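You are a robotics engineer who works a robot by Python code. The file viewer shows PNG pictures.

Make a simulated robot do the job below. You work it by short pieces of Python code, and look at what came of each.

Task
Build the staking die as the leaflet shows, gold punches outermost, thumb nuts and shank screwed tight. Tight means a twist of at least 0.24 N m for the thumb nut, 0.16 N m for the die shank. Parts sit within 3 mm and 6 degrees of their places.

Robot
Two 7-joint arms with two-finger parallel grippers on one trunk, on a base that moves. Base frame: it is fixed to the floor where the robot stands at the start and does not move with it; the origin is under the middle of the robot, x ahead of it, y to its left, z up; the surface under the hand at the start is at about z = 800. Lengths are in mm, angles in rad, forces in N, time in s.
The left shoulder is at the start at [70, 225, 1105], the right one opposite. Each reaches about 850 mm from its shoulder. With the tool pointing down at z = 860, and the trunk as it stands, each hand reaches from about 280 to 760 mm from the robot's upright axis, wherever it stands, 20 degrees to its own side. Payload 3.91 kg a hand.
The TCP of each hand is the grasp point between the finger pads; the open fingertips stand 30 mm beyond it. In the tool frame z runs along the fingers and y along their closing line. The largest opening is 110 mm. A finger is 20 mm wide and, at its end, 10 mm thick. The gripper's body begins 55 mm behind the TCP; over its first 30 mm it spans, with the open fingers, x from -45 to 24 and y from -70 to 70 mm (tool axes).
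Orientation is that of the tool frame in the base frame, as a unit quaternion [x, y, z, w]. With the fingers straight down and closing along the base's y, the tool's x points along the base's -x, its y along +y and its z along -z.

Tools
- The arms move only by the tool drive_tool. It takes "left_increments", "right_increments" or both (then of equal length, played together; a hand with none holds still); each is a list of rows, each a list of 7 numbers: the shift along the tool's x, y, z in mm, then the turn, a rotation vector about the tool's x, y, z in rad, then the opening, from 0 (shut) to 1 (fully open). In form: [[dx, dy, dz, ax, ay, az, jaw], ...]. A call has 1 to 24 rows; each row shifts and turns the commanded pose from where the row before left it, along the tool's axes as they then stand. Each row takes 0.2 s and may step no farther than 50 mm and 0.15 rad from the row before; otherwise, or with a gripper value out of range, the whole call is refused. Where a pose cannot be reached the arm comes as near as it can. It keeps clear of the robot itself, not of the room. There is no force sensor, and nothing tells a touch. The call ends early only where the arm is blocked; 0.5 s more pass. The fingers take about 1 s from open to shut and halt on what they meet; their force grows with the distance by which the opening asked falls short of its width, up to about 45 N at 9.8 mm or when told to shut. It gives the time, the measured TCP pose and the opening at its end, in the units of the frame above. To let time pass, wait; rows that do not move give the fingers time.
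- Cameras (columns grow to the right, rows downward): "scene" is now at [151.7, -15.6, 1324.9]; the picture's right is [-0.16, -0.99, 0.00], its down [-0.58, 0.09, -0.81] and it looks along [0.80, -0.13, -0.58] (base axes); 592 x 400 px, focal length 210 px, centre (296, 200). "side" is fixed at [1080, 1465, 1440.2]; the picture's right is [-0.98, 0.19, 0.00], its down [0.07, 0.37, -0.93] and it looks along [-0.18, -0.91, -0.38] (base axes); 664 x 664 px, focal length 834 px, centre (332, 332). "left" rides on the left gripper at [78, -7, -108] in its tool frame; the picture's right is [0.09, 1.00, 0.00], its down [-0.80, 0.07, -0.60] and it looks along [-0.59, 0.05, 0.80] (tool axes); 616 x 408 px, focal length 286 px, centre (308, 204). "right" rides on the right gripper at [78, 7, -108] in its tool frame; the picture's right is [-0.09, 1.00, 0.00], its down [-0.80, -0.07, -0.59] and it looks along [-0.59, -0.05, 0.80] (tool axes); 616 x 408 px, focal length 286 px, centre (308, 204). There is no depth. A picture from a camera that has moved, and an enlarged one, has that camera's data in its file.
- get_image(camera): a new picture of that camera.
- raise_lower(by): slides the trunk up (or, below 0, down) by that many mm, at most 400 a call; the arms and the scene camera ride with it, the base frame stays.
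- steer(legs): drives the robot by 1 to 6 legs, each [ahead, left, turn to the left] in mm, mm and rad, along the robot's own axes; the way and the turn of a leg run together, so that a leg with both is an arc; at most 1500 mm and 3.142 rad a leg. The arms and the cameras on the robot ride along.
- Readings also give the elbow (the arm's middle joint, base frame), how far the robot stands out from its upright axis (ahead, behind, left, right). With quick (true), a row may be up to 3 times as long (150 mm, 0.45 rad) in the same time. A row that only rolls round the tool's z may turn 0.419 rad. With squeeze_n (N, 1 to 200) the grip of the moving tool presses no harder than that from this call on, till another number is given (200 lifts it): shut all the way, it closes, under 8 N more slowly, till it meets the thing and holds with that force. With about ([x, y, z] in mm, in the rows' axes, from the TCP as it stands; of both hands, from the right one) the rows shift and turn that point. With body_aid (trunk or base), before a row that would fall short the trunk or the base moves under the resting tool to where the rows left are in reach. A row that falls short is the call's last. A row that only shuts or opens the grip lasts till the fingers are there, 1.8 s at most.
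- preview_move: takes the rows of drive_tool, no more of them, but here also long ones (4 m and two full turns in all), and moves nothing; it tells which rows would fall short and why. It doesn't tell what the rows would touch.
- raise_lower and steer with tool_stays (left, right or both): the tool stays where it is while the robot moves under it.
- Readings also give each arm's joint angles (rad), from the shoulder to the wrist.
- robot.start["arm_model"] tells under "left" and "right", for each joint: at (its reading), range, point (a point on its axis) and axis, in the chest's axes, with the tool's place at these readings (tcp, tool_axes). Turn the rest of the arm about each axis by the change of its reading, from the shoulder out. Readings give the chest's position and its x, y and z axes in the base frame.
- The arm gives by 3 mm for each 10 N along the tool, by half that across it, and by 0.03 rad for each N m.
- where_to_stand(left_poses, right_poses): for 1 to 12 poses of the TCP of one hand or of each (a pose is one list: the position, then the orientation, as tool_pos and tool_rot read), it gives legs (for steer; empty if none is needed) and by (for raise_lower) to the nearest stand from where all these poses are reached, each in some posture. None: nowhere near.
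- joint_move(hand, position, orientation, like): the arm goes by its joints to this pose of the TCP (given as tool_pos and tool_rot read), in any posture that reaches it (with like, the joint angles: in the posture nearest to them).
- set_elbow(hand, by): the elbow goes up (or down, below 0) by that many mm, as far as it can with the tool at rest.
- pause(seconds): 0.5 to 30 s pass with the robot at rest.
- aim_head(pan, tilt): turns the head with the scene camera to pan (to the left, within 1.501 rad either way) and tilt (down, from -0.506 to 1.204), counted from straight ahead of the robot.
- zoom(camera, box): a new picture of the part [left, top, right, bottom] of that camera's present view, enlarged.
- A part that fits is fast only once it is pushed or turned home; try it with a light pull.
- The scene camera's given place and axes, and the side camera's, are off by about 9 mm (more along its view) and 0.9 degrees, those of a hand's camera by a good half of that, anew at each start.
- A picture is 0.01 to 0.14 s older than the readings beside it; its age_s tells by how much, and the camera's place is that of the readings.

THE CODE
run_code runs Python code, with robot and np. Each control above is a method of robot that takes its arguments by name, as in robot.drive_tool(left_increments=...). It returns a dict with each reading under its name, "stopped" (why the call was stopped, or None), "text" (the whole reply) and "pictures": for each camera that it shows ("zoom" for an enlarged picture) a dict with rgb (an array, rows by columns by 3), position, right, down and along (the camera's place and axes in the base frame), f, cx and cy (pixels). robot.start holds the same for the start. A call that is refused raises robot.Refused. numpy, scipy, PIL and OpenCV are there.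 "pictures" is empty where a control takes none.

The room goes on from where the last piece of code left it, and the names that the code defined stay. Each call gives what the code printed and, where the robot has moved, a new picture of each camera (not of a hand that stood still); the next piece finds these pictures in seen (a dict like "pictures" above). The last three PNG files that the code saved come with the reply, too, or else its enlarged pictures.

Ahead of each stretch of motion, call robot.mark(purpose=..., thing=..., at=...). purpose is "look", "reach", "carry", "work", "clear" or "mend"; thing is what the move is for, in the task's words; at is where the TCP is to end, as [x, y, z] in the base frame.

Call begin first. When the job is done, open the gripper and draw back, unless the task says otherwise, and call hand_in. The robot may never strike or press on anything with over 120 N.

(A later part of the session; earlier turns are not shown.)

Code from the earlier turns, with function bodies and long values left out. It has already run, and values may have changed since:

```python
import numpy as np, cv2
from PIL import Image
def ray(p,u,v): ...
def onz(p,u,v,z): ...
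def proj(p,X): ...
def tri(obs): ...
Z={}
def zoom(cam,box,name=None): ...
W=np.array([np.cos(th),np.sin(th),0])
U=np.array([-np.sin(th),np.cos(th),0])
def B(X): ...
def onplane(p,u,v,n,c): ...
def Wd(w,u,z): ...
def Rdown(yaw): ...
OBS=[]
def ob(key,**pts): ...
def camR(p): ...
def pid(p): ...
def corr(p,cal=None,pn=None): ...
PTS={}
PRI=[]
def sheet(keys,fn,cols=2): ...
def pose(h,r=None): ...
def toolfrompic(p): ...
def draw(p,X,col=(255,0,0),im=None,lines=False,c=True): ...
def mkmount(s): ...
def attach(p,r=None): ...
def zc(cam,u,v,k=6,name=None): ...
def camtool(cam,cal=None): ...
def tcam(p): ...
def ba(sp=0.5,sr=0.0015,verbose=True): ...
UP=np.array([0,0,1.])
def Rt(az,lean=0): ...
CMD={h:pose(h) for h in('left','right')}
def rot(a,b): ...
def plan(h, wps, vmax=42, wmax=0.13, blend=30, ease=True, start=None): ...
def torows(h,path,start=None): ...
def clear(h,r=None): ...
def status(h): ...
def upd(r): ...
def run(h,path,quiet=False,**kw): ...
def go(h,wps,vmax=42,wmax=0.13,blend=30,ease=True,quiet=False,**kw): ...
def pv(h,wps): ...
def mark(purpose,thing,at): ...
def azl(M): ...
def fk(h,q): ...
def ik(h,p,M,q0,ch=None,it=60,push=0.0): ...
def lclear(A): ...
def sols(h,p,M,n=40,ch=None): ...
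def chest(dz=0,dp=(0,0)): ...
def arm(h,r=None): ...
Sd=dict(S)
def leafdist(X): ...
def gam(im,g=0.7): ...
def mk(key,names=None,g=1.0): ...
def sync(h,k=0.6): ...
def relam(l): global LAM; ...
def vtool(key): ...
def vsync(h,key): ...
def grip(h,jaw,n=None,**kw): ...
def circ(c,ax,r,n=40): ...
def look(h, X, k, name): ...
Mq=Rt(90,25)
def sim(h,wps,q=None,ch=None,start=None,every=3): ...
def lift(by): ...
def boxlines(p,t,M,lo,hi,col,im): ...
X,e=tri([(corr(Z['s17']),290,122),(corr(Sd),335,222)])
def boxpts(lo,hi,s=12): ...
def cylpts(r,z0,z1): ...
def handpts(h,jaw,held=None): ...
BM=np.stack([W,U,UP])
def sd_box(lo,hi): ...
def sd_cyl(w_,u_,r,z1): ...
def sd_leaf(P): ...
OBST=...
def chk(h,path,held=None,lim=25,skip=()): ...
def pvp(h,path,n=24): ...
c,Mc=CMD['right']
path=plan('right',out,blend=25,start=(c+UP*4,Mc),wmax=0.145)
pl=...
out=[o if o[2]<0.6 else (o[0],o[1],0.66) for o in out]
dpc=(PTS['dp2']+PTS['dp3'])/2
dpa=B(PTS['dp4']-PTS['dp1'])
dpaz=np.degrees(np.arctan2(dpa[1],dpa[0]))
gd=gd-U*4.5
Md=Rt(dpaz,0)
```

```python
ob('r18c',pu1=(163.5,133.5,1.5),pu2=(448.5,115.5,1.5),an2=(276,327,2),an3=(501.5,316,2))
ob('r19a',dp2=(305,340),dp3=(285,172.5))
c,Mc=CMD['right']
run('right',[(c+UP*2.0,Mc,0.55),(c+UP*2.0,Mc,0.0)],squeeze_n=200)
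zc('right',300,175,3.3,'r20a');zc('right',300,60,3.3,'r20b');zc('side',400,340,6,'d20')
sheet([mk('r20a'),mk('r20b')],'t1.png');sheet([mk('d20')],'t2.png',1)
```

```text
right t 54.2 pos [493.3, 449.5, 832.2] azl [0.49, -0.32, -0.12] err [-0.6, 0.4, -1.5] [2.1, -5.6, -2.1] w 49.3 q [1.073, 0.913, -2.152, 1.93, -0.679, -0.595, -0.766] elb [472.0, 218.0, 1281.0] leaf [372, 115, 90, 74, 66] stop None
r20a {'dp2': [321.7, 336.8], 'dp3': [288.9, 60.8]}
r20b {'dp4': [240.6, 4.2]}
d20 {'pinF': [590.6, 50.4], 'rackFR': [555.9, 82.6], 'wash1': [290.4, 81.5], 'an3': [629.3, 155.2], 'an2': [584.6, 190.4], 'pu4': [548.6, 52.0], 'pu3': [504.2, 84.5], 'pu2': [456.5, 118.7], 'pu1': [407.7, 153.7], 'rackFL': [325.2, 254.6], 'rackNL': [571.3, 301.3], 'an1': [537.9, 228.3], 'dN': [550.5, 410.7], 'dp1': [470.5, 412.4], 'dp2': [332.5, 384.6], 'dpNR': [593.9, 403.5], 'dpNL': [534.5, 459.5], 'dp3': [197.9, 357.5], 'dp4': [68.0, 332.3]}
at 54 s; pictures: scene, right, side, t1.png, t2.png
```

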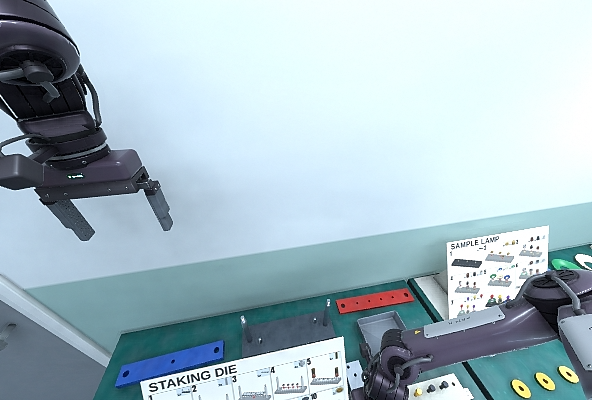

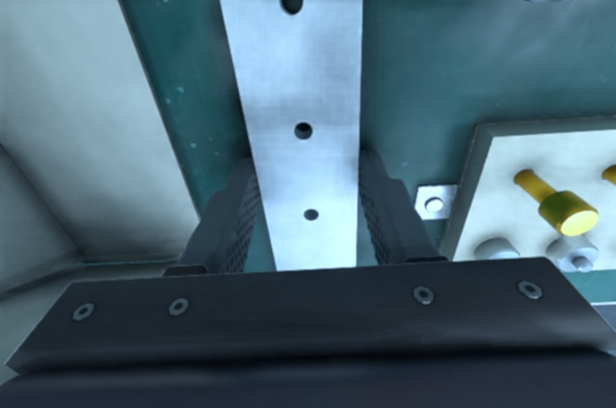

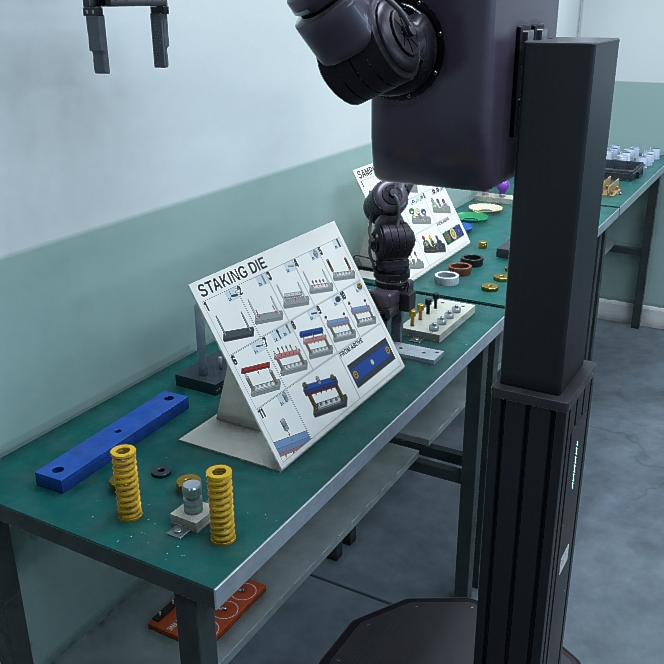

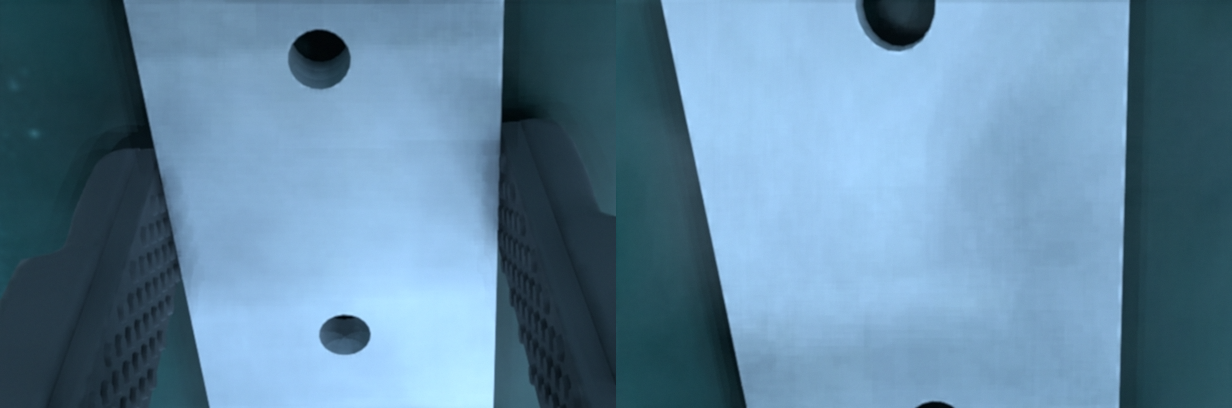

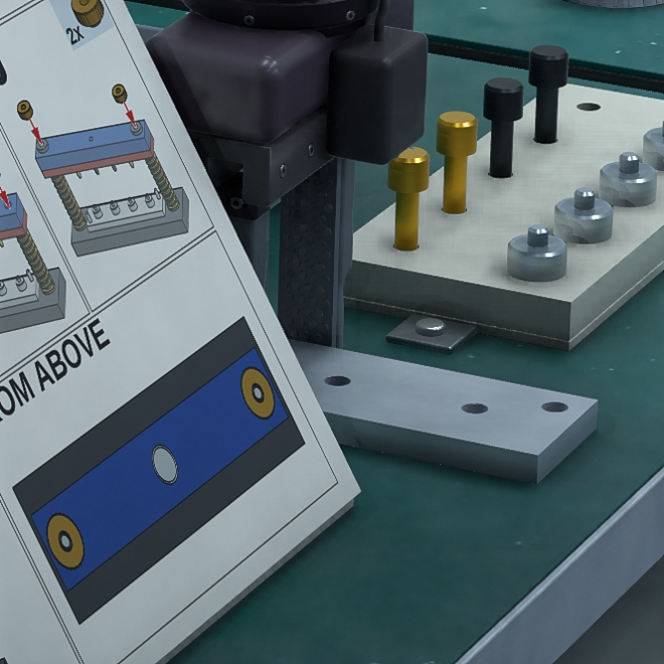

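```python
def inhand(key,u,v,z):
    t,M=vtool(key);return M.T@(onz(corr(Z[key]),u,v,z)-t)
h3=inhand('r20a',319.5,59,809.45);h2=inhand('r20a',345,335,809.45);h4=inhand('r20b',280,11,809.45)
print(h2,h3,h4,np.linalg.norm(h3-h2),np.linalg.norm(h4-h2))
for e in (((124,0),(209,408)),((504,0),(494,408))): print([inhand('r20a',*x,809.45) for x in e])
held=boxpts((-104,-25,22),(104,25,31))
bc=(PTS['holeL']+PTS['holeR'])/2;ba_=B(PTS['topL']-PTS['topR']);baz=np.degrees(np.arctan2(ba_[1],ba_[0]));print(B(bc),B((PTS['topL']+PTS['topR'])/2),baz)
Mb=Rt(baz-180,0)
t0,M0=CMD['right']
wps=[(t0+UP*70-U*8,M0),(Wd(545,400,985),Rt(-3)),(Wd(650,385,1040),Rt(-45)),(Wd(712,470,1045),Rt(-88)),(Wd(715.4,626,1045),Mb),(Wd(715.4,626,1015),Mb)]
p1=plan('right',[(t0+UP*12,M0)],vmax=12,ease=False)
p2=plan('right',wps,blend=25,start=p1[-1][:2],vmax=40)
p3=plan('right',[(Wd(715.4,626,853),Mb)],start=p2[-1][:2])
chk('right',p1+p2+p3,held);pvp('right',p1+p2+p3)
```

```text
[-23.39   0.04  22.98] [24.47  0.15 23.26] [71.44  0.18 23.53] 47.86455773765593 94.83612445705931
[array([ 34.58, -24.67,  23.33]), array([-37.73, -25.04,  22.91])]
[array([30.54, 24.99, 23.28]), array([-41.79,  24.96,  22.86])]
[715.17 625.9  821.51] [715.34 625.94 976.34] 89.70952160733125
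near: {'body-leaf': (8.6, 0), 'wrist-leaf': (20.0, 0), 'fing-table': (14.7, 0), 'held-table': (13.7, 0), 'held-postR': (16.5, 23), 'held-postL': (16.5, 23), 'cam-postR': (12.2, 27), 'fing-base': (1.7, 27), 'held-base': (0.7, 27)} rows 28
every row is in reach
at 54 s; pictures: scene, side
```

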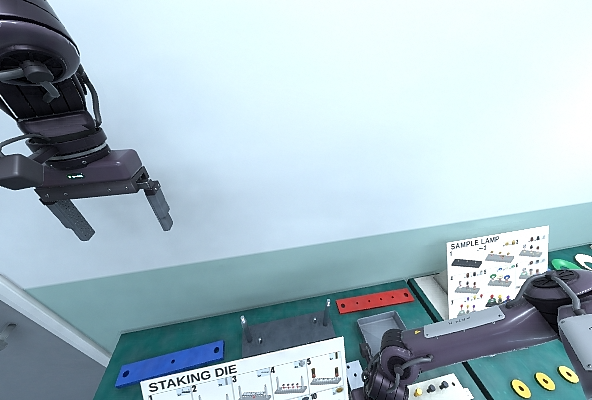

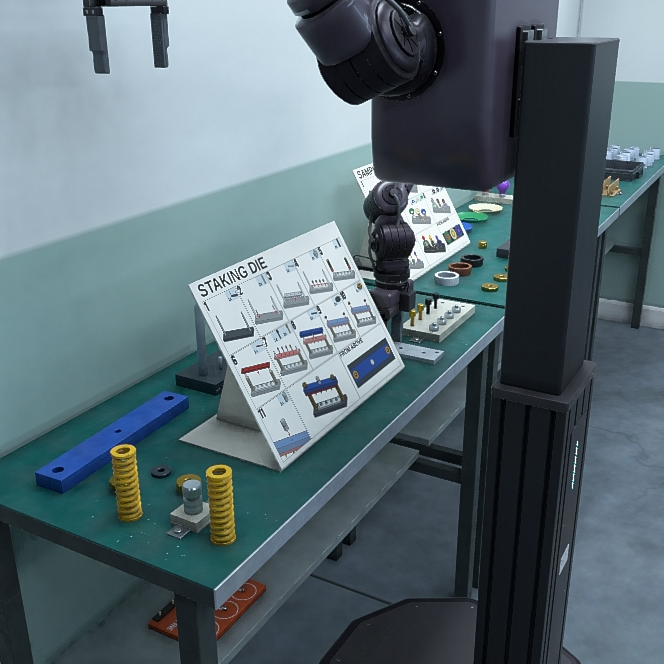

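```python
wps[-1]=(Wd(715.3,626.5,892),Mb)
p2=plan('right',wps,blend=25,start=p1[-1][:2],vmax=40)
chk('right',p1+p2,held)
mark('carry','die plate',Wd(715.3,626,853))
run('right',p1+p2)
zc('right',300,175,3.3,'r21a');zc('right',305,175,1.6,'r21b');zc('left',215,38,6,'l21');zc('scene',285,330,5,'s21')
sheet([mk('r21a',g=.8),mk('r21b',g=.8)],'t1.png');sheet([mk('l21'),mk('s21')],'t2.png')
```

```text
near: {'body-leaf': (8.6, 0), 'wrist-leaf': (20.0, 0), 'fing-table': (14.7, 0), 'held-table': (13.7, 0), 'held-postR': (16.7, 22), 'held-postL': (16.0, 25), 'cam-postR': (15.0, 25)} rows 26
right t 61.0 pos [714.3, 628.0, 893.0] azl [-90.03, 0.0, 0.0] err [-1.0, 1.5, 1.0] [0.0, 0.0, 4.6] w 49.3 q [1.349, 0.159, -2.054, 1.255, -1.014, -0.061, 1.121] elb [596.0, 412.0, 1312.0] leaf [266, 162, 130, 129, 134] stop None
r21a {}
r21b {'holeL': [350.1, 311.1], 'cFL': [255.6, 386.6], 'k2': [381.5, 380.5], 'cNL': [407.5, 379.4], 'dowL': [353.0, 347.3]}
l21 {'holeL': [385.1, 164.5], 'topL': [387.6, 296.8], 'cFL': [565.4, 370.2], 'cNL': [558.1, 65.7], 'dowL': [364.1, 173.6]}
s21 {'holeR': [444.6, 162.9], 'topR': [516.1, 53.9], 'cFR': [510.3, 101.3], 'k1': [524.3, 103.6], 'holeL': [174.6, 263.1], 'topL': [84.0, 138.2], 'cFL': [85.2, 187.4], 'k2': [44.0, 341.0], 'redL': [587.4, 80.9], 'redFL': [551.4, 53.1], 'cNL': [83.4, 341.0], 'dowL': [171.9, 246.0], 'dpFL': [581.6, 374.9], 'cNR': [552.5, 236.3]}
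at 61 s; pictures: scene, right, side, t1.png, t2.png
```

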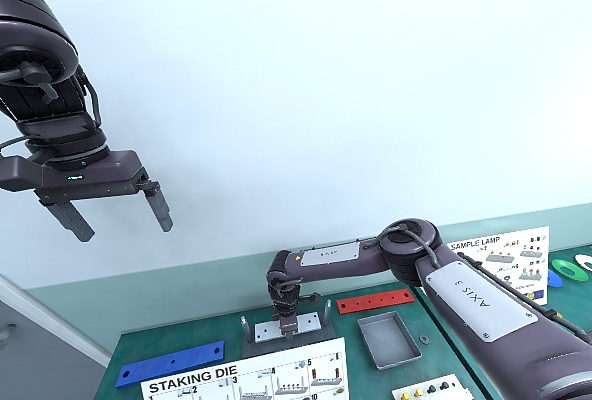

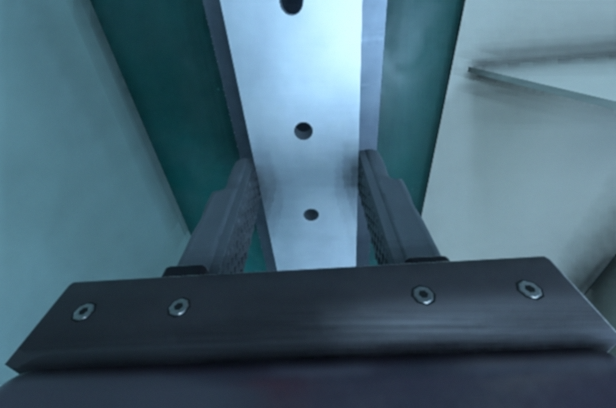

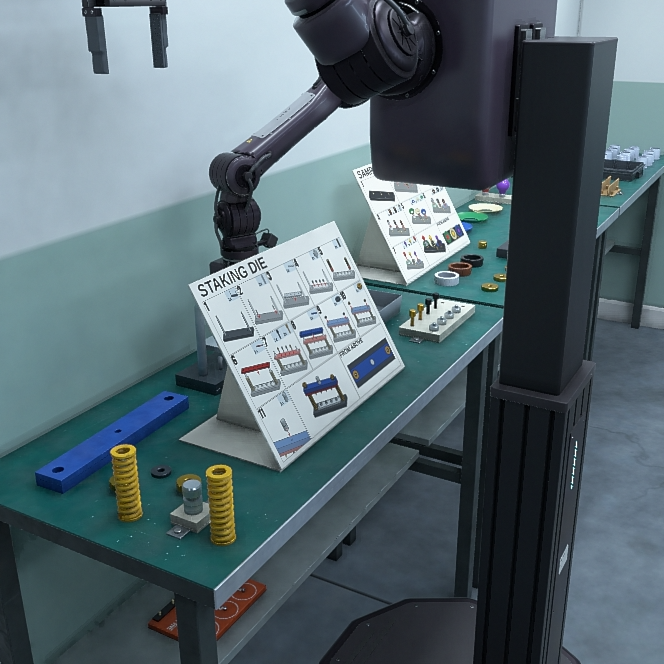

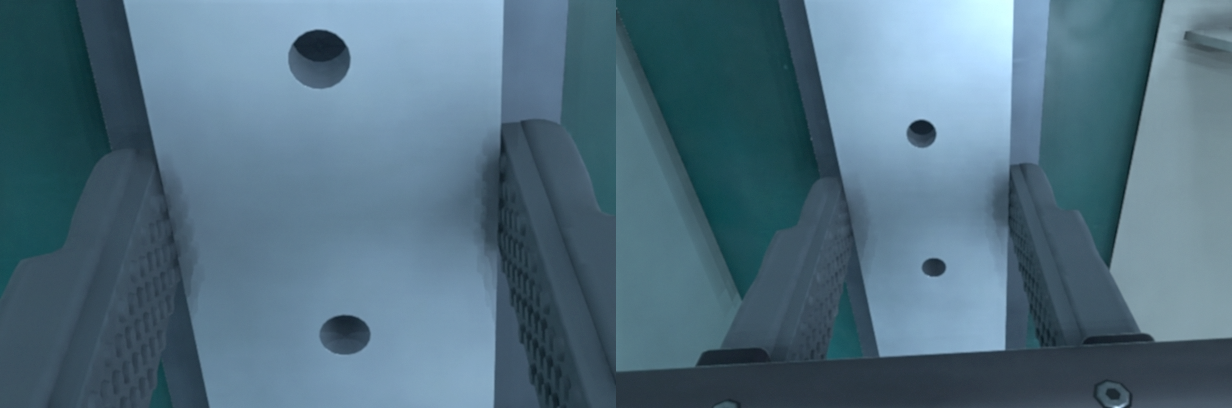

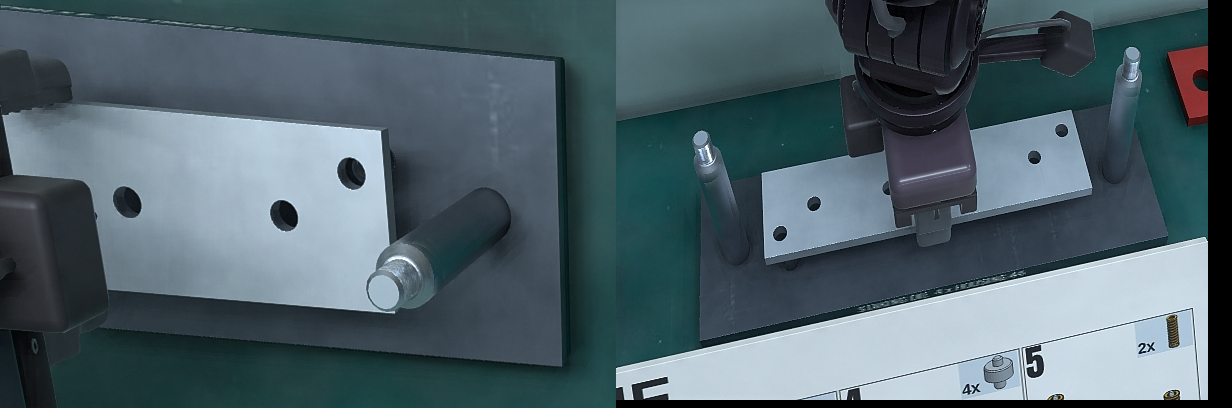

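```python
ob('s21',topL=(85,136),topR=(516,52.5),cNL=(84,340),cNR=(551,236),qN=(164,233.5),q1=(198,204),q4=(418.5,157),qF=(446,131))
ob('l21',topL=(383,293),cFL=(562,366),cNL=(555,60),qN=(351,173.5),q1=(284,215.5),q2=(126.5,202))
ob('r21a',q2=(345,335),q3=(319.5,59))
ba(verbose=('qN','q1','q2','holeL','holeR','dowL'))
t,M=vtool('r21a');print('tool',B(t),azl(M))
Pc=np.array([0.54,0.1,23.1]);ya=0.003
def plate(t,M,x,y): return t+M@(Pc+np.array([x-ya*y,y+ya*x,x*0.0058]))
for n,(x,y) in dict(N=(-94.1,13.1),F=(94.1,-13.1),p1=(-72,0),p4=(72,0)).items(): print(n,B(plate(t,M,x,y)))
zz=plate(t,M,0,0)[2]
for n,uv in dict(qN=(164,233.5),q1=(198,204),q4=(418.5,157),qF=(446,131)).items(): print('scene',n,B(onz(corr(Z['s21']),*uv,zz)))
for n,uv in dict(qN=(351,173.5),q1=(284,215.5),q2=(126.5,202)).items(): print('left',n,B(onz(corr(Z['l21']),*uv,zz)))
for uv in ((163,0),(203,175),(249,355),(433,0),(423,165),(411,345)): print('edge',B(onz(corr(Z['r21b']),*uv,821.5)))
print([B(PTS[n]) for n in ('cFL','cFR','cNL','cNR')])
```

```text
cost 44.5 n 211
left [-1.32, 0.95, 9.24] [1.2, 1.4, 0.1] sd [0.35, 0.34, 0.53] [1.6, 1.6, 1.4]
right [-0.48, -1.83, 9.12] [4.0, 4.9, -5.9] sd [0.23, 0.25, 0.35] [1.2, 1.0, 0.9]
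scene [-1.22, 3.21, 12.65] [-1.7, 9.8, 18.1] sd [1.88, 1.72, 1.56] [2.6, 2.5, 2.1]
side [-4.41, 0.79, -5.97] [7.8, 9.7, 10.9] sd [3.24, 4.03, 2.17] [2.5, 1.9, 1.7]
holeR [727.65, 531.84, 821.58] [0.3, 0.34, 0.56]
holeL [702.67, 719.91, 821.42] [0.3, 0.3, 0.55]
dowL [702.92, 718.96, 846.69] [0.67, 0.71, 1.27]
qN [701.78, 721.42, 868.48] [0.43, 0.71, 2.25]
q1 [714.76, 699.36, 868.07] [0.44, 0.79, 2.26]
q2 [714.46, 651.78, 869.94] [0.41, 0.43, 0.83]
tool [714.49 628.35 893.03] [-90.05, -0.06, -0.03]
N [701.67 721.94 870.37]
F [727.14 533.63 869.48]
p1 [714.69 699.78 870.27]
p4 [714.13 555.78 869.58]
scene qN [700.98 721.48 869.93]
scene q1 [713.74 699.44 869.93]
scene q4 [713.88 555.36 869.93]
scene qF [726.29 533.33 869.93]
left qN [701.68 721.71 869.93]
left q1 [714.56 699.82 869.93]
left q2 [714.45 651.78 869.93]
edge [759.55 573.18 821.5 ]
edge [760.7  637.43 821.5 ]
edge [759.99 748.9  821.5 ]
edge [670.42 580.55 821.5 ]
edge [670.17 640.38 821.5 ]
edge [670.32 748.12 821.5 ]
[array([760.84, 777.38, 821.11]), array([759.29, 473.72, 821.48]), array([671.04, 777.77, 821.27]), array([669.74, 474.2 , 821.17])]
at 61 s; pictures: none, as the robot has not moved
```

```python
vsync('right','r21a')
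t,M=CMD['right'];tg=t+W*1.0-U*1.9;tg[2]=821.5+31.2
go('right',[(tg+UP*30,M),(tg+UP*18,M)],vmax=6,blend=3)
zc('right',300,175,3.3,'r22a');zc('left',215,38,6,'l22');zc('scene',285,330,5,'s22')
sheet([mk('l22',[]),mk('s22',[]),mk('r22a',[],g=.8)],'t2.png')
```

```text
vsync [-0.81  1.85  1.03] [-0.97 -0.56  4.19]
right t 62.3 pos [714.6, 626.5, 869.4] azl [-90.03, 0.0, 0.0] err [-0.9, 0.1, -1.3] [1.0, 0.6, 0.4] w 49.3 q [1.302, 0.134, -2.072, 1.18, -0.977, -0.059, 1.084] elb [593.0, 424.0, 1294.0] leaf [250, 150, 130, 130, 143] stop None
l22 {}
s22 {}
r22a {}
at 62 s; pictures: scene, right, side, t2.png
```

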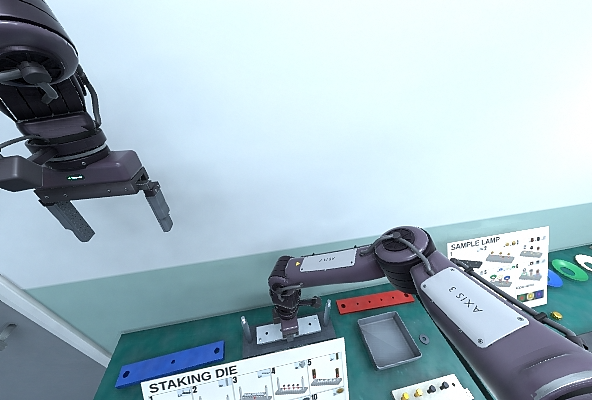

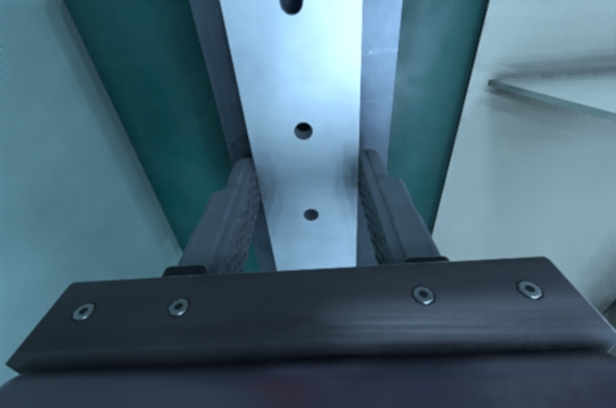

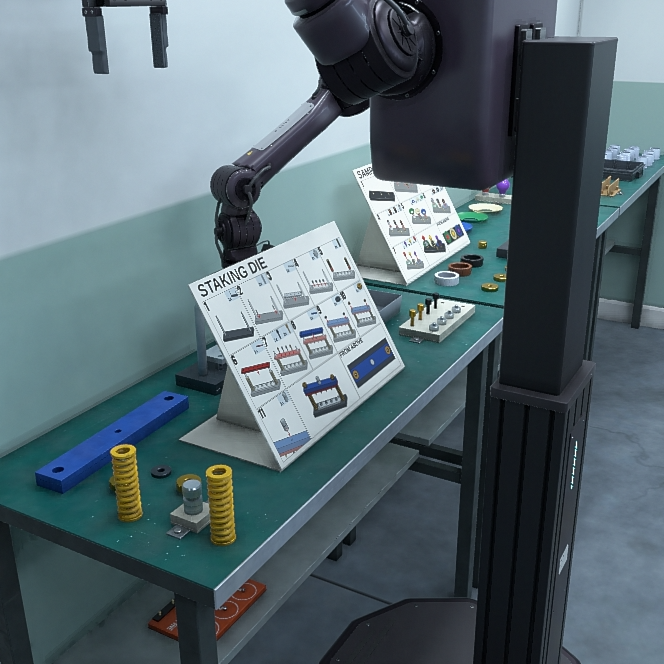

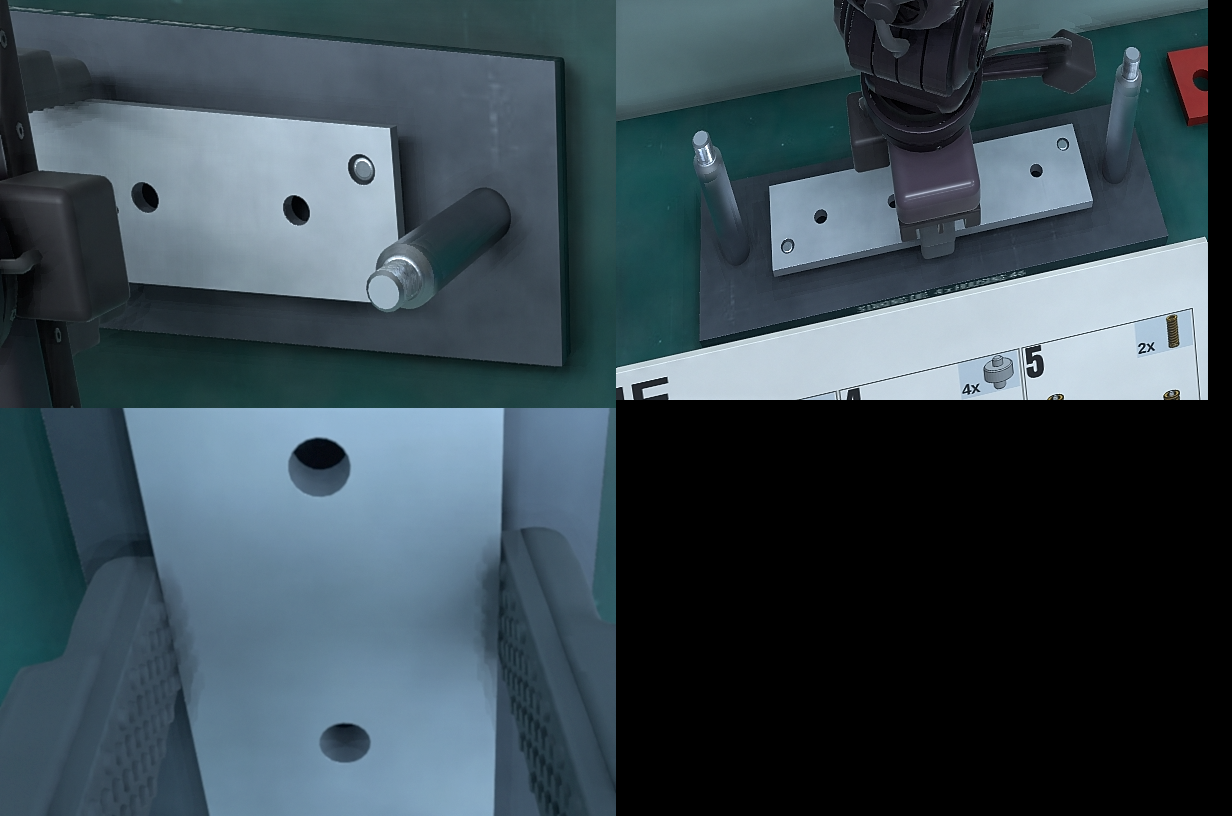

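```python
go('right',[(tg-UP*0.8,M)],vmax=7)
zc('right',300,175,3.3,'r23a');zc('left',215,38,6,'l23');zc('scene',285,330,5,'s23')
sheet([mk('l23',[]),mk('s23',[]),mk('r23a',[],g=.8)],'t2.png')
OBST['dowL']=sd_cyl(702.7,719.9,4,846);OBST['dowR']=sd_cyl(727.7,531.8,4,846);OBST['dplate']=sd_box((690,522,800),(740,730,829.6))
def minclear(h,p,M,jaw,skip=('table','base','dplate'),held=None):
    b=(1e9,)
    for n,Pt in handpts(h,jaw,held).items():
        Pw=(Pt@M.T+p)@BM.T
        for o,f in OBST.items():
            if o not in skip: b=min(b,(round(float(f(Pw).min()),1),n+'-'+o))
    return b
for uu in (554,602,650,698):
    res=[]
    for az in (-135,-120,-105,-90,-75,-60,-45,-30,90):
        for ln in (-15,-10,0,10):
            M_=Rt(az,ln);p=Wd(715.2,uu,835)-M_@np.array([0,0,24.])
            a=min(minclear('right',p+UP*dz,M_,0.26,skip=('table','base','dplate','dowL','dowR')) for dz in (0,40,80));b=minclear('right',p,M_,0.26)
            res.append((a[0],b[0],az,ln,a[1]))
    print(uu,[r_ for r_ in sorted(res,reverse=True) if r_[1]>5][:9])
```

```text
right t 63.4 pos [714.8, 625.9, 855.1] azl [-90.03, 0.0, 0.0] err [-0.7, -0.6, 3.2] [1.0, 0.6, 0.4] w 49.3 q [1.265, 0.11, -2.084, 1.115, -0.955, -0.052, 1.056] elb [593.0, 423.0, 1285.0] leaf [238, 139, 130, 131, 150] stop None
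l23 {}
s23 {}
r23a {}
554 [(17.4, 7.5, 90, 10, 'body-postR'), (12.9, 6.8, -30, -15, 'wrist-leaf'), (10.0, 7.1, -30, -10, 'body-postR'), (5.9, 5.9, -45, -10, 'cam-postR'), (5.9, 5.9, -45, -15, 'cam-postR')]
602 [(39.1, 39.1, -45, -10, 'body-gus'), (36.1, 36.1, 90, 0, 'cam-postL'), (33.5, 40.6, -135, 0, 'cam-leaf'), (32.1, 32.1, -120, 0, 'cam-postR'), (30.1, 30.1, -30, -10, 'cam-wall'), (29.0, 29.0, -120, -10, 'wrist-wall'), (26.2, 26.2, -120, 10, 'wrist-postR'), (25.9, 25.9, -45, 0, 'cam-wall'), (23.1, 23.1, -45, -15, 'wrist-leaf')]
650 [(45.1, 45.1, -60, 0, 'body-gus'), (44.1, 44.1, -120, 0, 'body-gus'), (39.3, 39.3, -105, 0, 'cam-postR'), (36.2, 36.2, -120, 10, 'body-gus'), (36.1, 36.1, -90, 0, 'cam-postR'), (33.5, 40.3, -135, 0, 'cam-leaf'), (33.1, 33.1, -75, 0, 'cam-postR'), (29.0, 29.0, -60, 10, 'wrist-wall'), (26.4, 26.4, -30, -10, 'body-postL')]
698 [(17.4, 7.2, -90, 10, 'body-postL'), (15.7, 11.6, -75, 10, 'body-postL'), (10.7, 10.7, -60, 10, 'body-postL'), (7.0, 7.0, -45, 10, 'cam-wall')]
at 63 s; pictures: scene, right, side, t2.png
```

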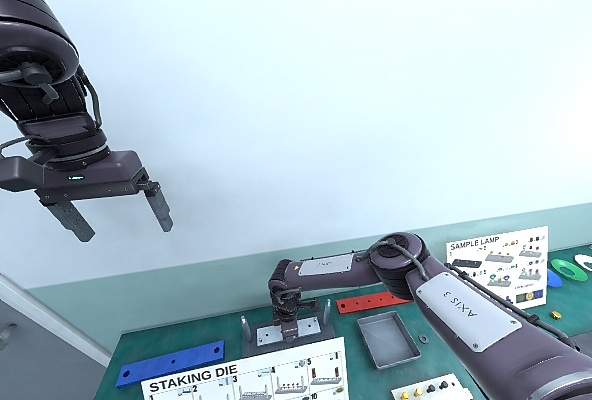

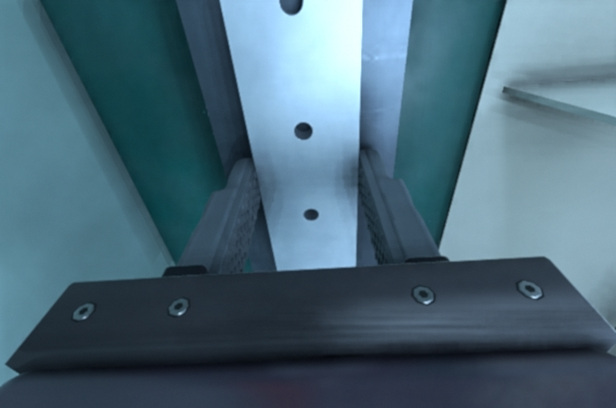

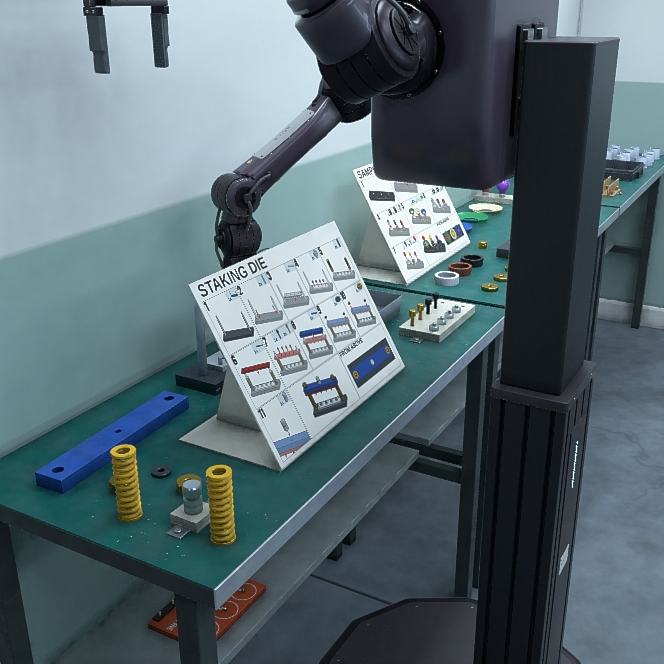

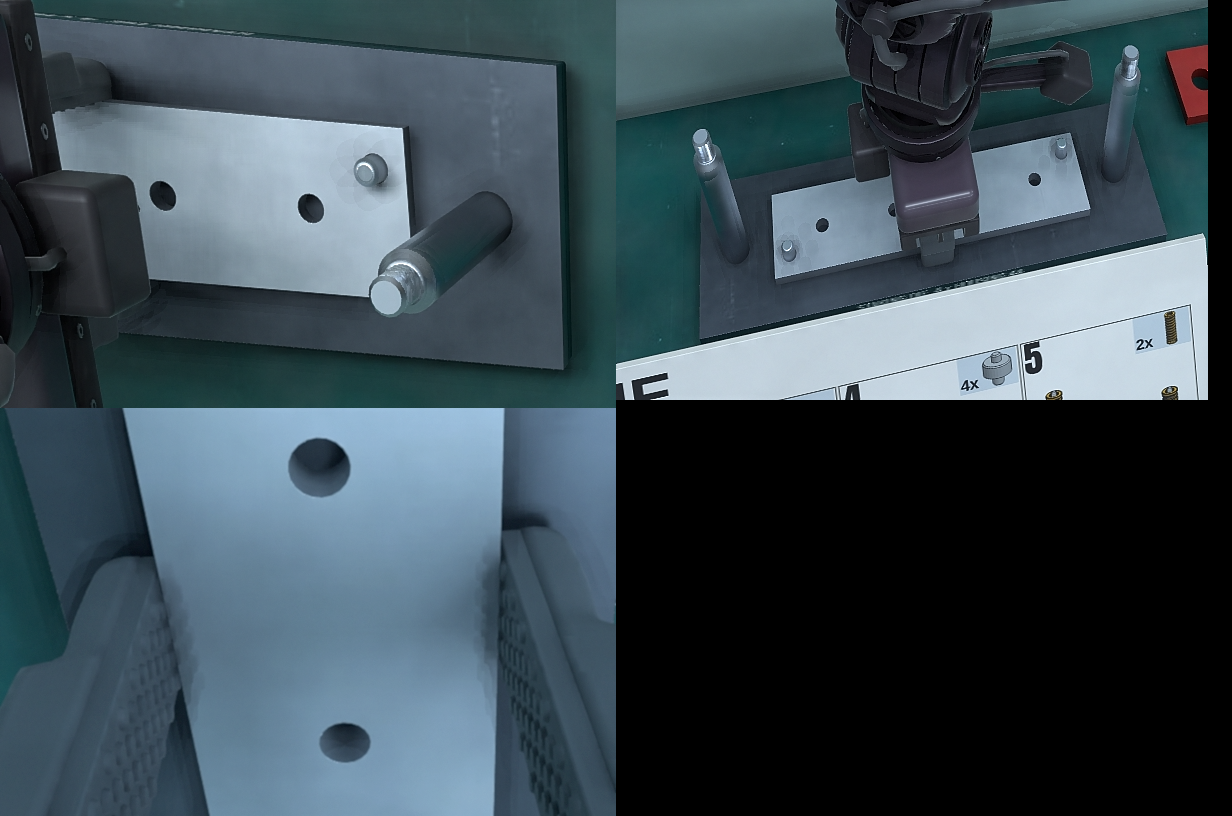

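```python
def zat(key,u,v,X):
    o,d=ray(corr(Z[key]),u,v);s=((X-o)[:2]@d[:2])/(d[:2]@d[:2]);return o[2]+s*d[2]
print('plate',zat('d1',353,568,PTS['dpNL']),zat('d1',352,595,PTS['dpNL']),zat('r3b',483,229,PTS['dpNR']),zat('r3b',475,209,PTS['dpNR']),zat('r15c',462,90,PTS['dpFL']),zat('r15c',470,55,PTS['dpFL']))
print('rack',zat('d1',390,410,PTS['rackNL']),zat('d1',389,458,PTS['rackNL']),zat('r4e',42,201,PTS['rackFR']),zat('r4e',47,138,PTS['rackFR']))
print('base',zat('a',152,571,PTS['cFL']),zat('a',157,634,PTS['cFL']),'speck',B(PTS['k2']))
print('red',zat('r15b',483,78,PTS['redFL']),zat('r15b',477,46,PTS['redFL']))
print('anvil',B(PTS['an1']),B(PTS['an2']),B(PTS['an3']),B(PTS['an4']))
im=gam(Z['d1']['rgb'],1).copy();a=PTS['an1'].copy()
for z,r_ in ((817,9),(826,9),(832.4,2)):
    a[2]=z;im=draw(Z['d1'],circ(a,UP,r_),im=im,lines=True)
a=PTS['pu1'].copy()
for z,r_ in ((817,4),(838.5,6.5),(850.4,5.5)):
    a[2]=z;im=draw(Z['d1'],circ(a,UP,r_),im=im,lines=True)
Image.fromarray(cv2.resize(im[230:410,190:450],None,fx=4,fy=4,interpolation=cv2.INTER_CUBIC)).save('t1.png')
```

```text
plate 809.3697617313429 800.176464000975 809.491864670151 801.1193820990587 809.9661762564438 800.911341901475
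rack 817.776398266698 800.6001852158249 817.2715584639678 799.8374540205059
base 821.0400154045196 800.4519591891005 speck [683.43 805.66 799.68]
red 811.61236508676 800.383394954405
anvil [443.2  349.12 833.  ] [442.98 308.69 833.21] [442.57 269.31 833.48] [442.47 228.95 833.14]
at 63 s; pictures: t1.png
```

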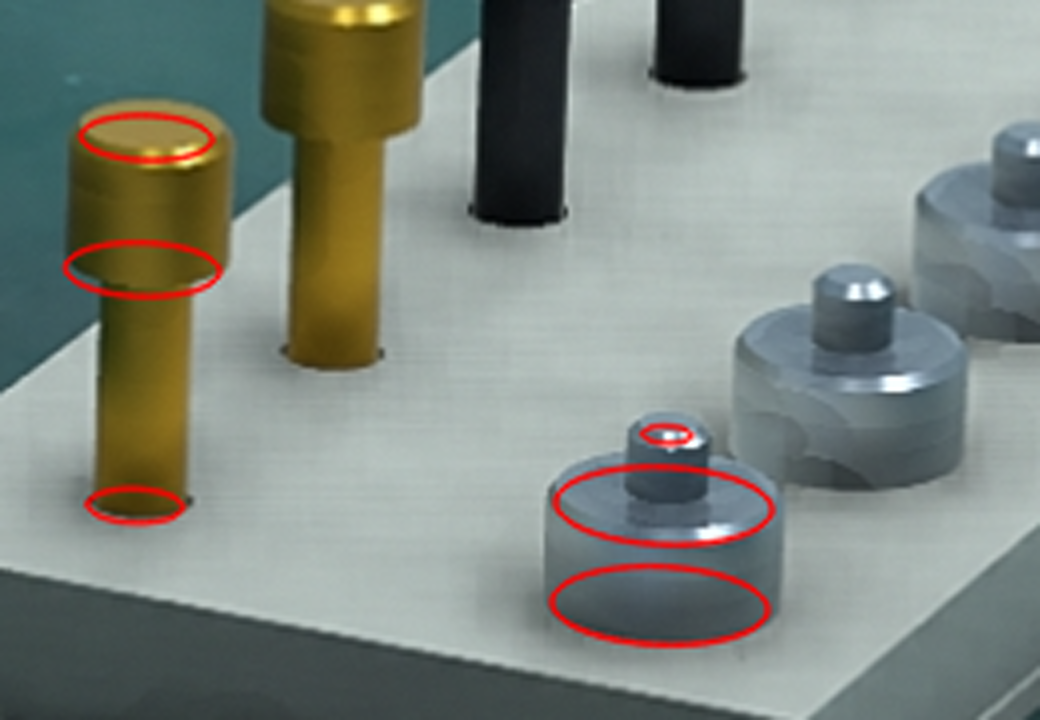

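```python
c,Mc=CMD['right']
mark('clear','die plate',c+UP*110)
run('right',[(c+UP*2,Mc,0.0),(c+UP*2,Mc,0.6)],quiet=True);status('right')
go('right',[(c+UP*40+U*2,Mc,0.6),(c+UP*105+U*4,Mc,0.55)],vmax=36)
zc('right',305,68,3,'r24a');zc('right',310,190,3,'r24b');zc('left',215,38,6,'l24');zc('scene',285,330,5,'s24')
sheet([mk('r24a',g=.8),mk('r24b',g=.8)],'t1.png');sheet([mk('l24',[]),mk('s24',[])],'t2.png')
```

```text
right t 64.5 pos [715.7, 626.0, 852.4] azl [-90.03, -0.1, 0.05] err [0.2, -0.4, -1.5] [-0.8, 1.4, 0.4] w 66.2 q [1.262, 0.108, -2.086, 1.112, -0.953, -0.054, 1.056] elb [588.0, 429.0, 1286.0] leaf [237, 139, 131, 132, 151] stop None
right t 65.8 pos [716.3, 628.6, 956.5] azl [-90.03, -0.15, -0.06] err [0.8, -1.8, -0.4] [-1.7, -0.4, 0.4] w 60.7 q [1.473, 0.215, -1.981, 1.408, -1.133, -0.031, 1.194] elb [602.0, 394.0, 1347.0] leaf [302, 204, 153, 132, 131] stop None
r24a {}
r24b {'holeL': [363.9, 226.0], 'cFL': [215.5, 361.2], 'k2': [416.1, 363.4], 'cNL': [455.5, 347.6], 'dowL': [367.7, 270.2], 'qN': [376.6, 322.7], 'q1': [326.9, 264.4], 'q2': [315.2, 112.8]}
l24 {}
s24 {}
at 66 s; pictures: scene, right, side, t1.png, t2.png
```

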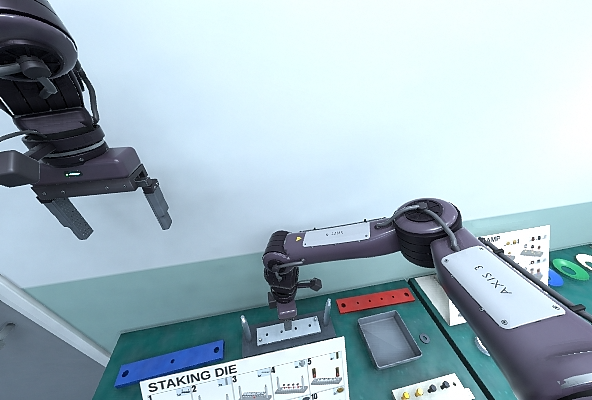

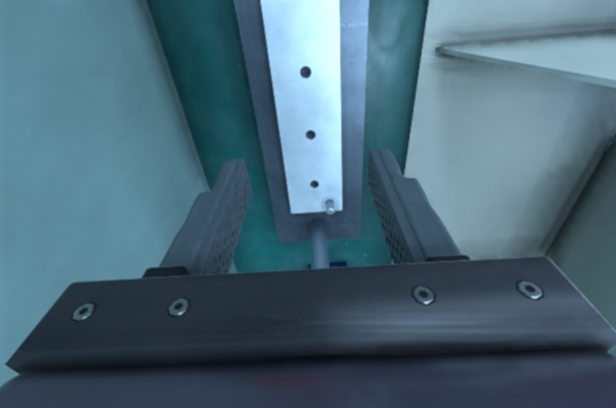

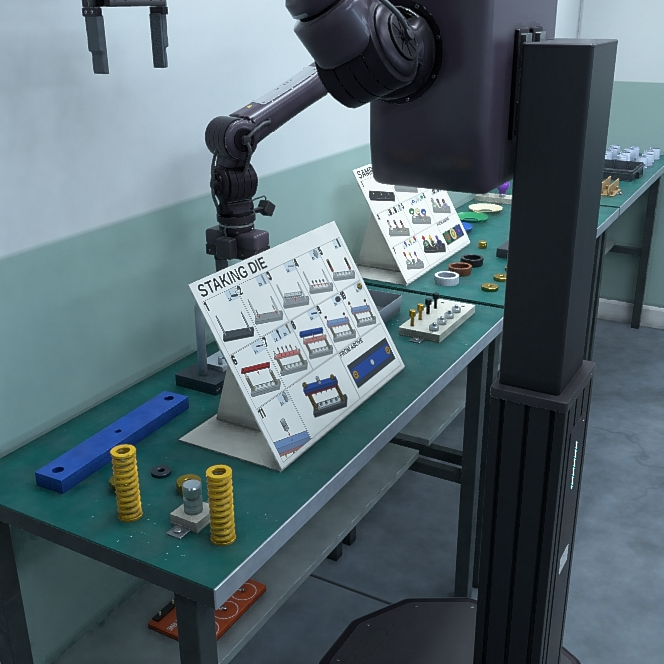

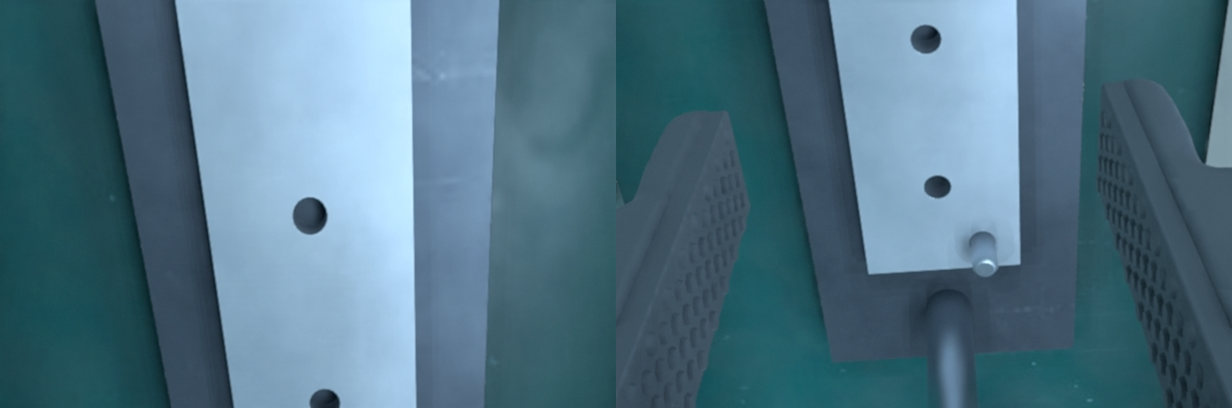

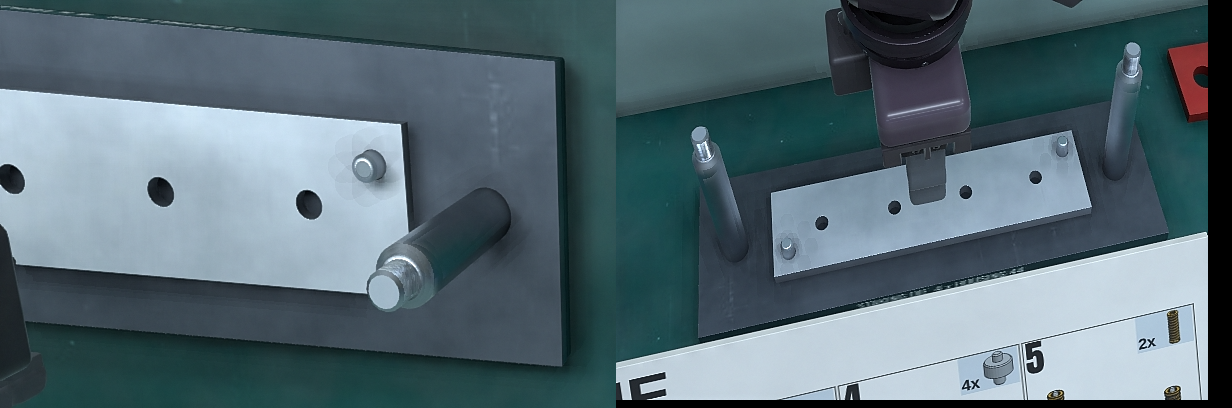

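```python
OBS[:]=[o for o in OBS if o[2] not in('qN','q1','q2','q3','q4','qF')]
for n in ('qN','q1','q2','k1'): PTS.pop(n,None)
ob('r24a',a3=(310,216))
ob('r24b',a2=(310,39),a1=(321.5,187),cFL=(217,361),cNL=(457,348),eFL=(253,274),eNL=(405,264.5),dowL2=(369,269),k2=(418,365,2))
ob('l24',a1=(309,204.5),a2=(160.5,192),a3=(11,179),topL=(383,293),cFL=(562,366),cNL=(555,60),eNL=(402,123),dowL2=(365,167))
ob('s24',a1=(206,223),a2=(279,207.5),a3=(350,192.5),a4=(419.5,177.5),topL=(83,132),topR=(517,48.5),cNL=(82,336),cNR=(552,232),eNL=(158,276),eFL=(155,192))
PRI.append(lambda P:np.array([P['a1'][2]-P['a2'][2],P['a3'][2]-P['a2'][2],P['eFL'][2]-P['a1'][2],P['eNL'][2]-P['a1'][2]])/0.3)
ba(verbose=('a1','a2','a3','eNL','eFL','dowL2','holeL','holeR','cFL','topL'))
print(B(onz(corr(Z['s24']),419.5,177.5,PTS['a3'][2])))
sync('right',0.4)
GA=np.array([0,0,24.])
def anv_grasp(n,az,ln):
    M_=Rt(az,ln);X=PTS[n].copy();X[2]=817.4+1.2+10*abs(np.sin(np.radians(ln)))+5.7*np.cos(np.radians(ln));return X-M_@GA,M_
ga,Ma=anv_grasp('an1',-90,12)
wps=[(Wd(714,615,1030),Rt(-90,3),0.45),(Wd(695,450,1035),Rt(-90,8),0.36),(Wd(540,360,960),Ma,0.33),(ga+UP*60+W*4,Ma,0.32),(ga+UP*22,Ma,0.32)]
p1=plan('right',wps,blend=30);p2=plan('right',[(ga,Ma,0.32)],vmax=12,start=p1[-1][:2])
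chk('right',p1+p2);pvp('right',p1+p2)
```

```text
cost 47.1 n 231
left [-1.34, 0.94, 9.24] [1.2, 1.4, 0.6] sd [0.33, 0.32, 0.53] [1.4, 1.4, 1.3]
right [-0.49, -1.82, 9.16] [4.1, 4.8, -5.9] sd [0.23, 0.25, 0.34] [1.2, 1.0, 0.9]
scene [-0.93, 3.1, 12.63] [-2.0, 9.3, 17.9] sd [1.76, 1.58, 1.42] [2.4, 2.4, 1.9]
side [-4.2, 1.07, -5.72] [8.0, 9.6, 11.0] sd [3.22, 4.01, 2.12] [2.5, 1.9, 1.7]
holeR [727.61, 531.83, 821.59] [0.29, 0.34, 0.56]
holeL [702.61, 719.89, 821.46] [0.29, 0.3, 0.55]
topL [715.94, 753.77, 976.46] [0.27, 0.27, 0.43]
cFL [760.75, 777.32, 821.14] [0.36, 0.33, 0.58]
a3 [715.57, 601.01, 830.88] [0.37, 0.4, 0.84]
a2 [715.72, 649.07, 830.91] [0.38, 0.39, 0.8]
a1 [715.84, 697.28, 830.96] [0.4, 0.41, 0.77]
eFL [740.96, 729.42, 830.97] [0.61, 0.52, 0.81]
eNL [690.67, 729.67, 830.99] [0.41, 0.42, 0.77]
dowL2 [702.57, 719.94, 844.62] [0.41, 0.44, 0.85]
[715.4  553.24 830.88]
near: {'fing-punches': (2.7, 15), 'fing-rack': (1.3, 17), 'fing-table': (17.3, 17)} rows 18
every row is in reach
at 66 s; pictures: scene, side
```

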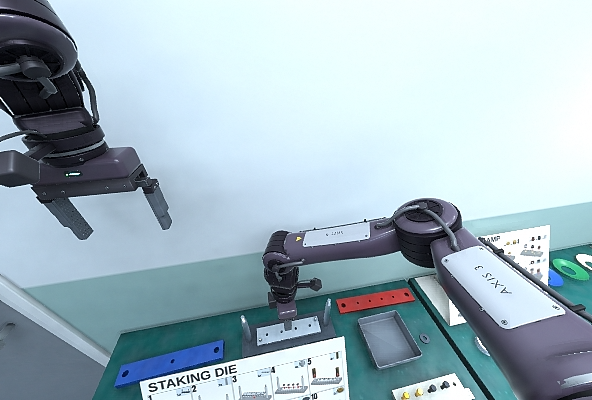

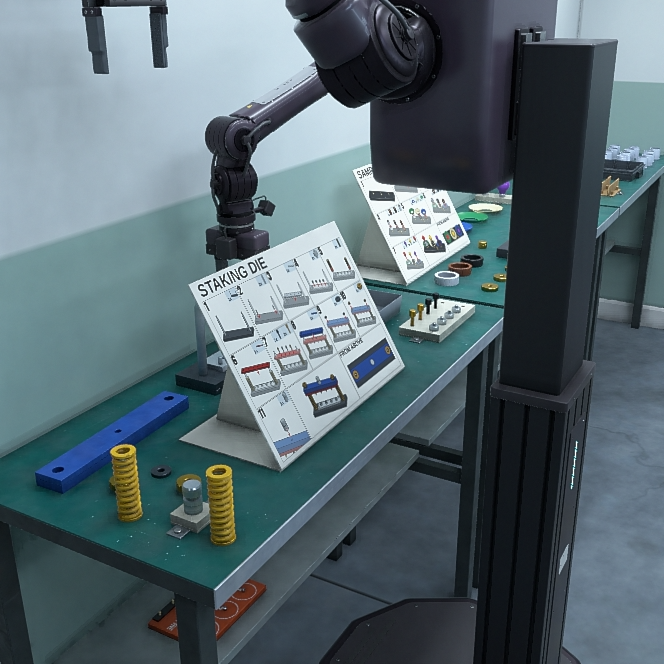

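```python
PTS['a4']=Wd(715.42,553.1,830.9)
OBST['dplate']=sd_box((690,521,800),(741,730,830.9))
wps=[(Wd(714,615,1030),Rt(-90,3),0.45),(Wd(695,450,1035),Rt(-90,8),0.33),(Wd(520,355,950),Ma,0.28),(ga+UP*62-W*1,Ma,0.28),(ga+UP*22,Ma,0.28)]
p1=plan('right',wps,blend=25);p2=plan('right',[(ga,Ma,0.28)],vmax=12,start=p1[-1][:2])
p2=[(a,b,0.28) for a,b,_ in p2]
chk('right',p1+p2)
mark('reach','anvil',ga)
run('right',p1+p2)
zc('right',307,160,4,'r25a');sheet([mk('r25a',g=.8)],'t1.png',1)
```

```text
near: {'fing-punches': (9.4, 17), 'fing-rack': (1.3, 17), 'fing-table': (17.3, 17)} rows 18
right t 69.8 pos [442.4, 342.7, 848.6] azl [-90.11, 11.93, -0.1] err [-0.8, -1.5, -1.1] [-1.3, -1.8, -2.0] w 31.8 q [1.1, 1.436, -2.258, 1.984, -0.398, -0.237, 0.265] elb [347.0, 153.0, 1345.0] leaf [424, 281, 239, 217, 173] stop None
r25a {'an2': [272.6, 25.7], 'rackNL': [463.7, 334.3], 'an1': [306.4, 321.5]}
at 70 s; pictures: scene, right, side, t1.png
```

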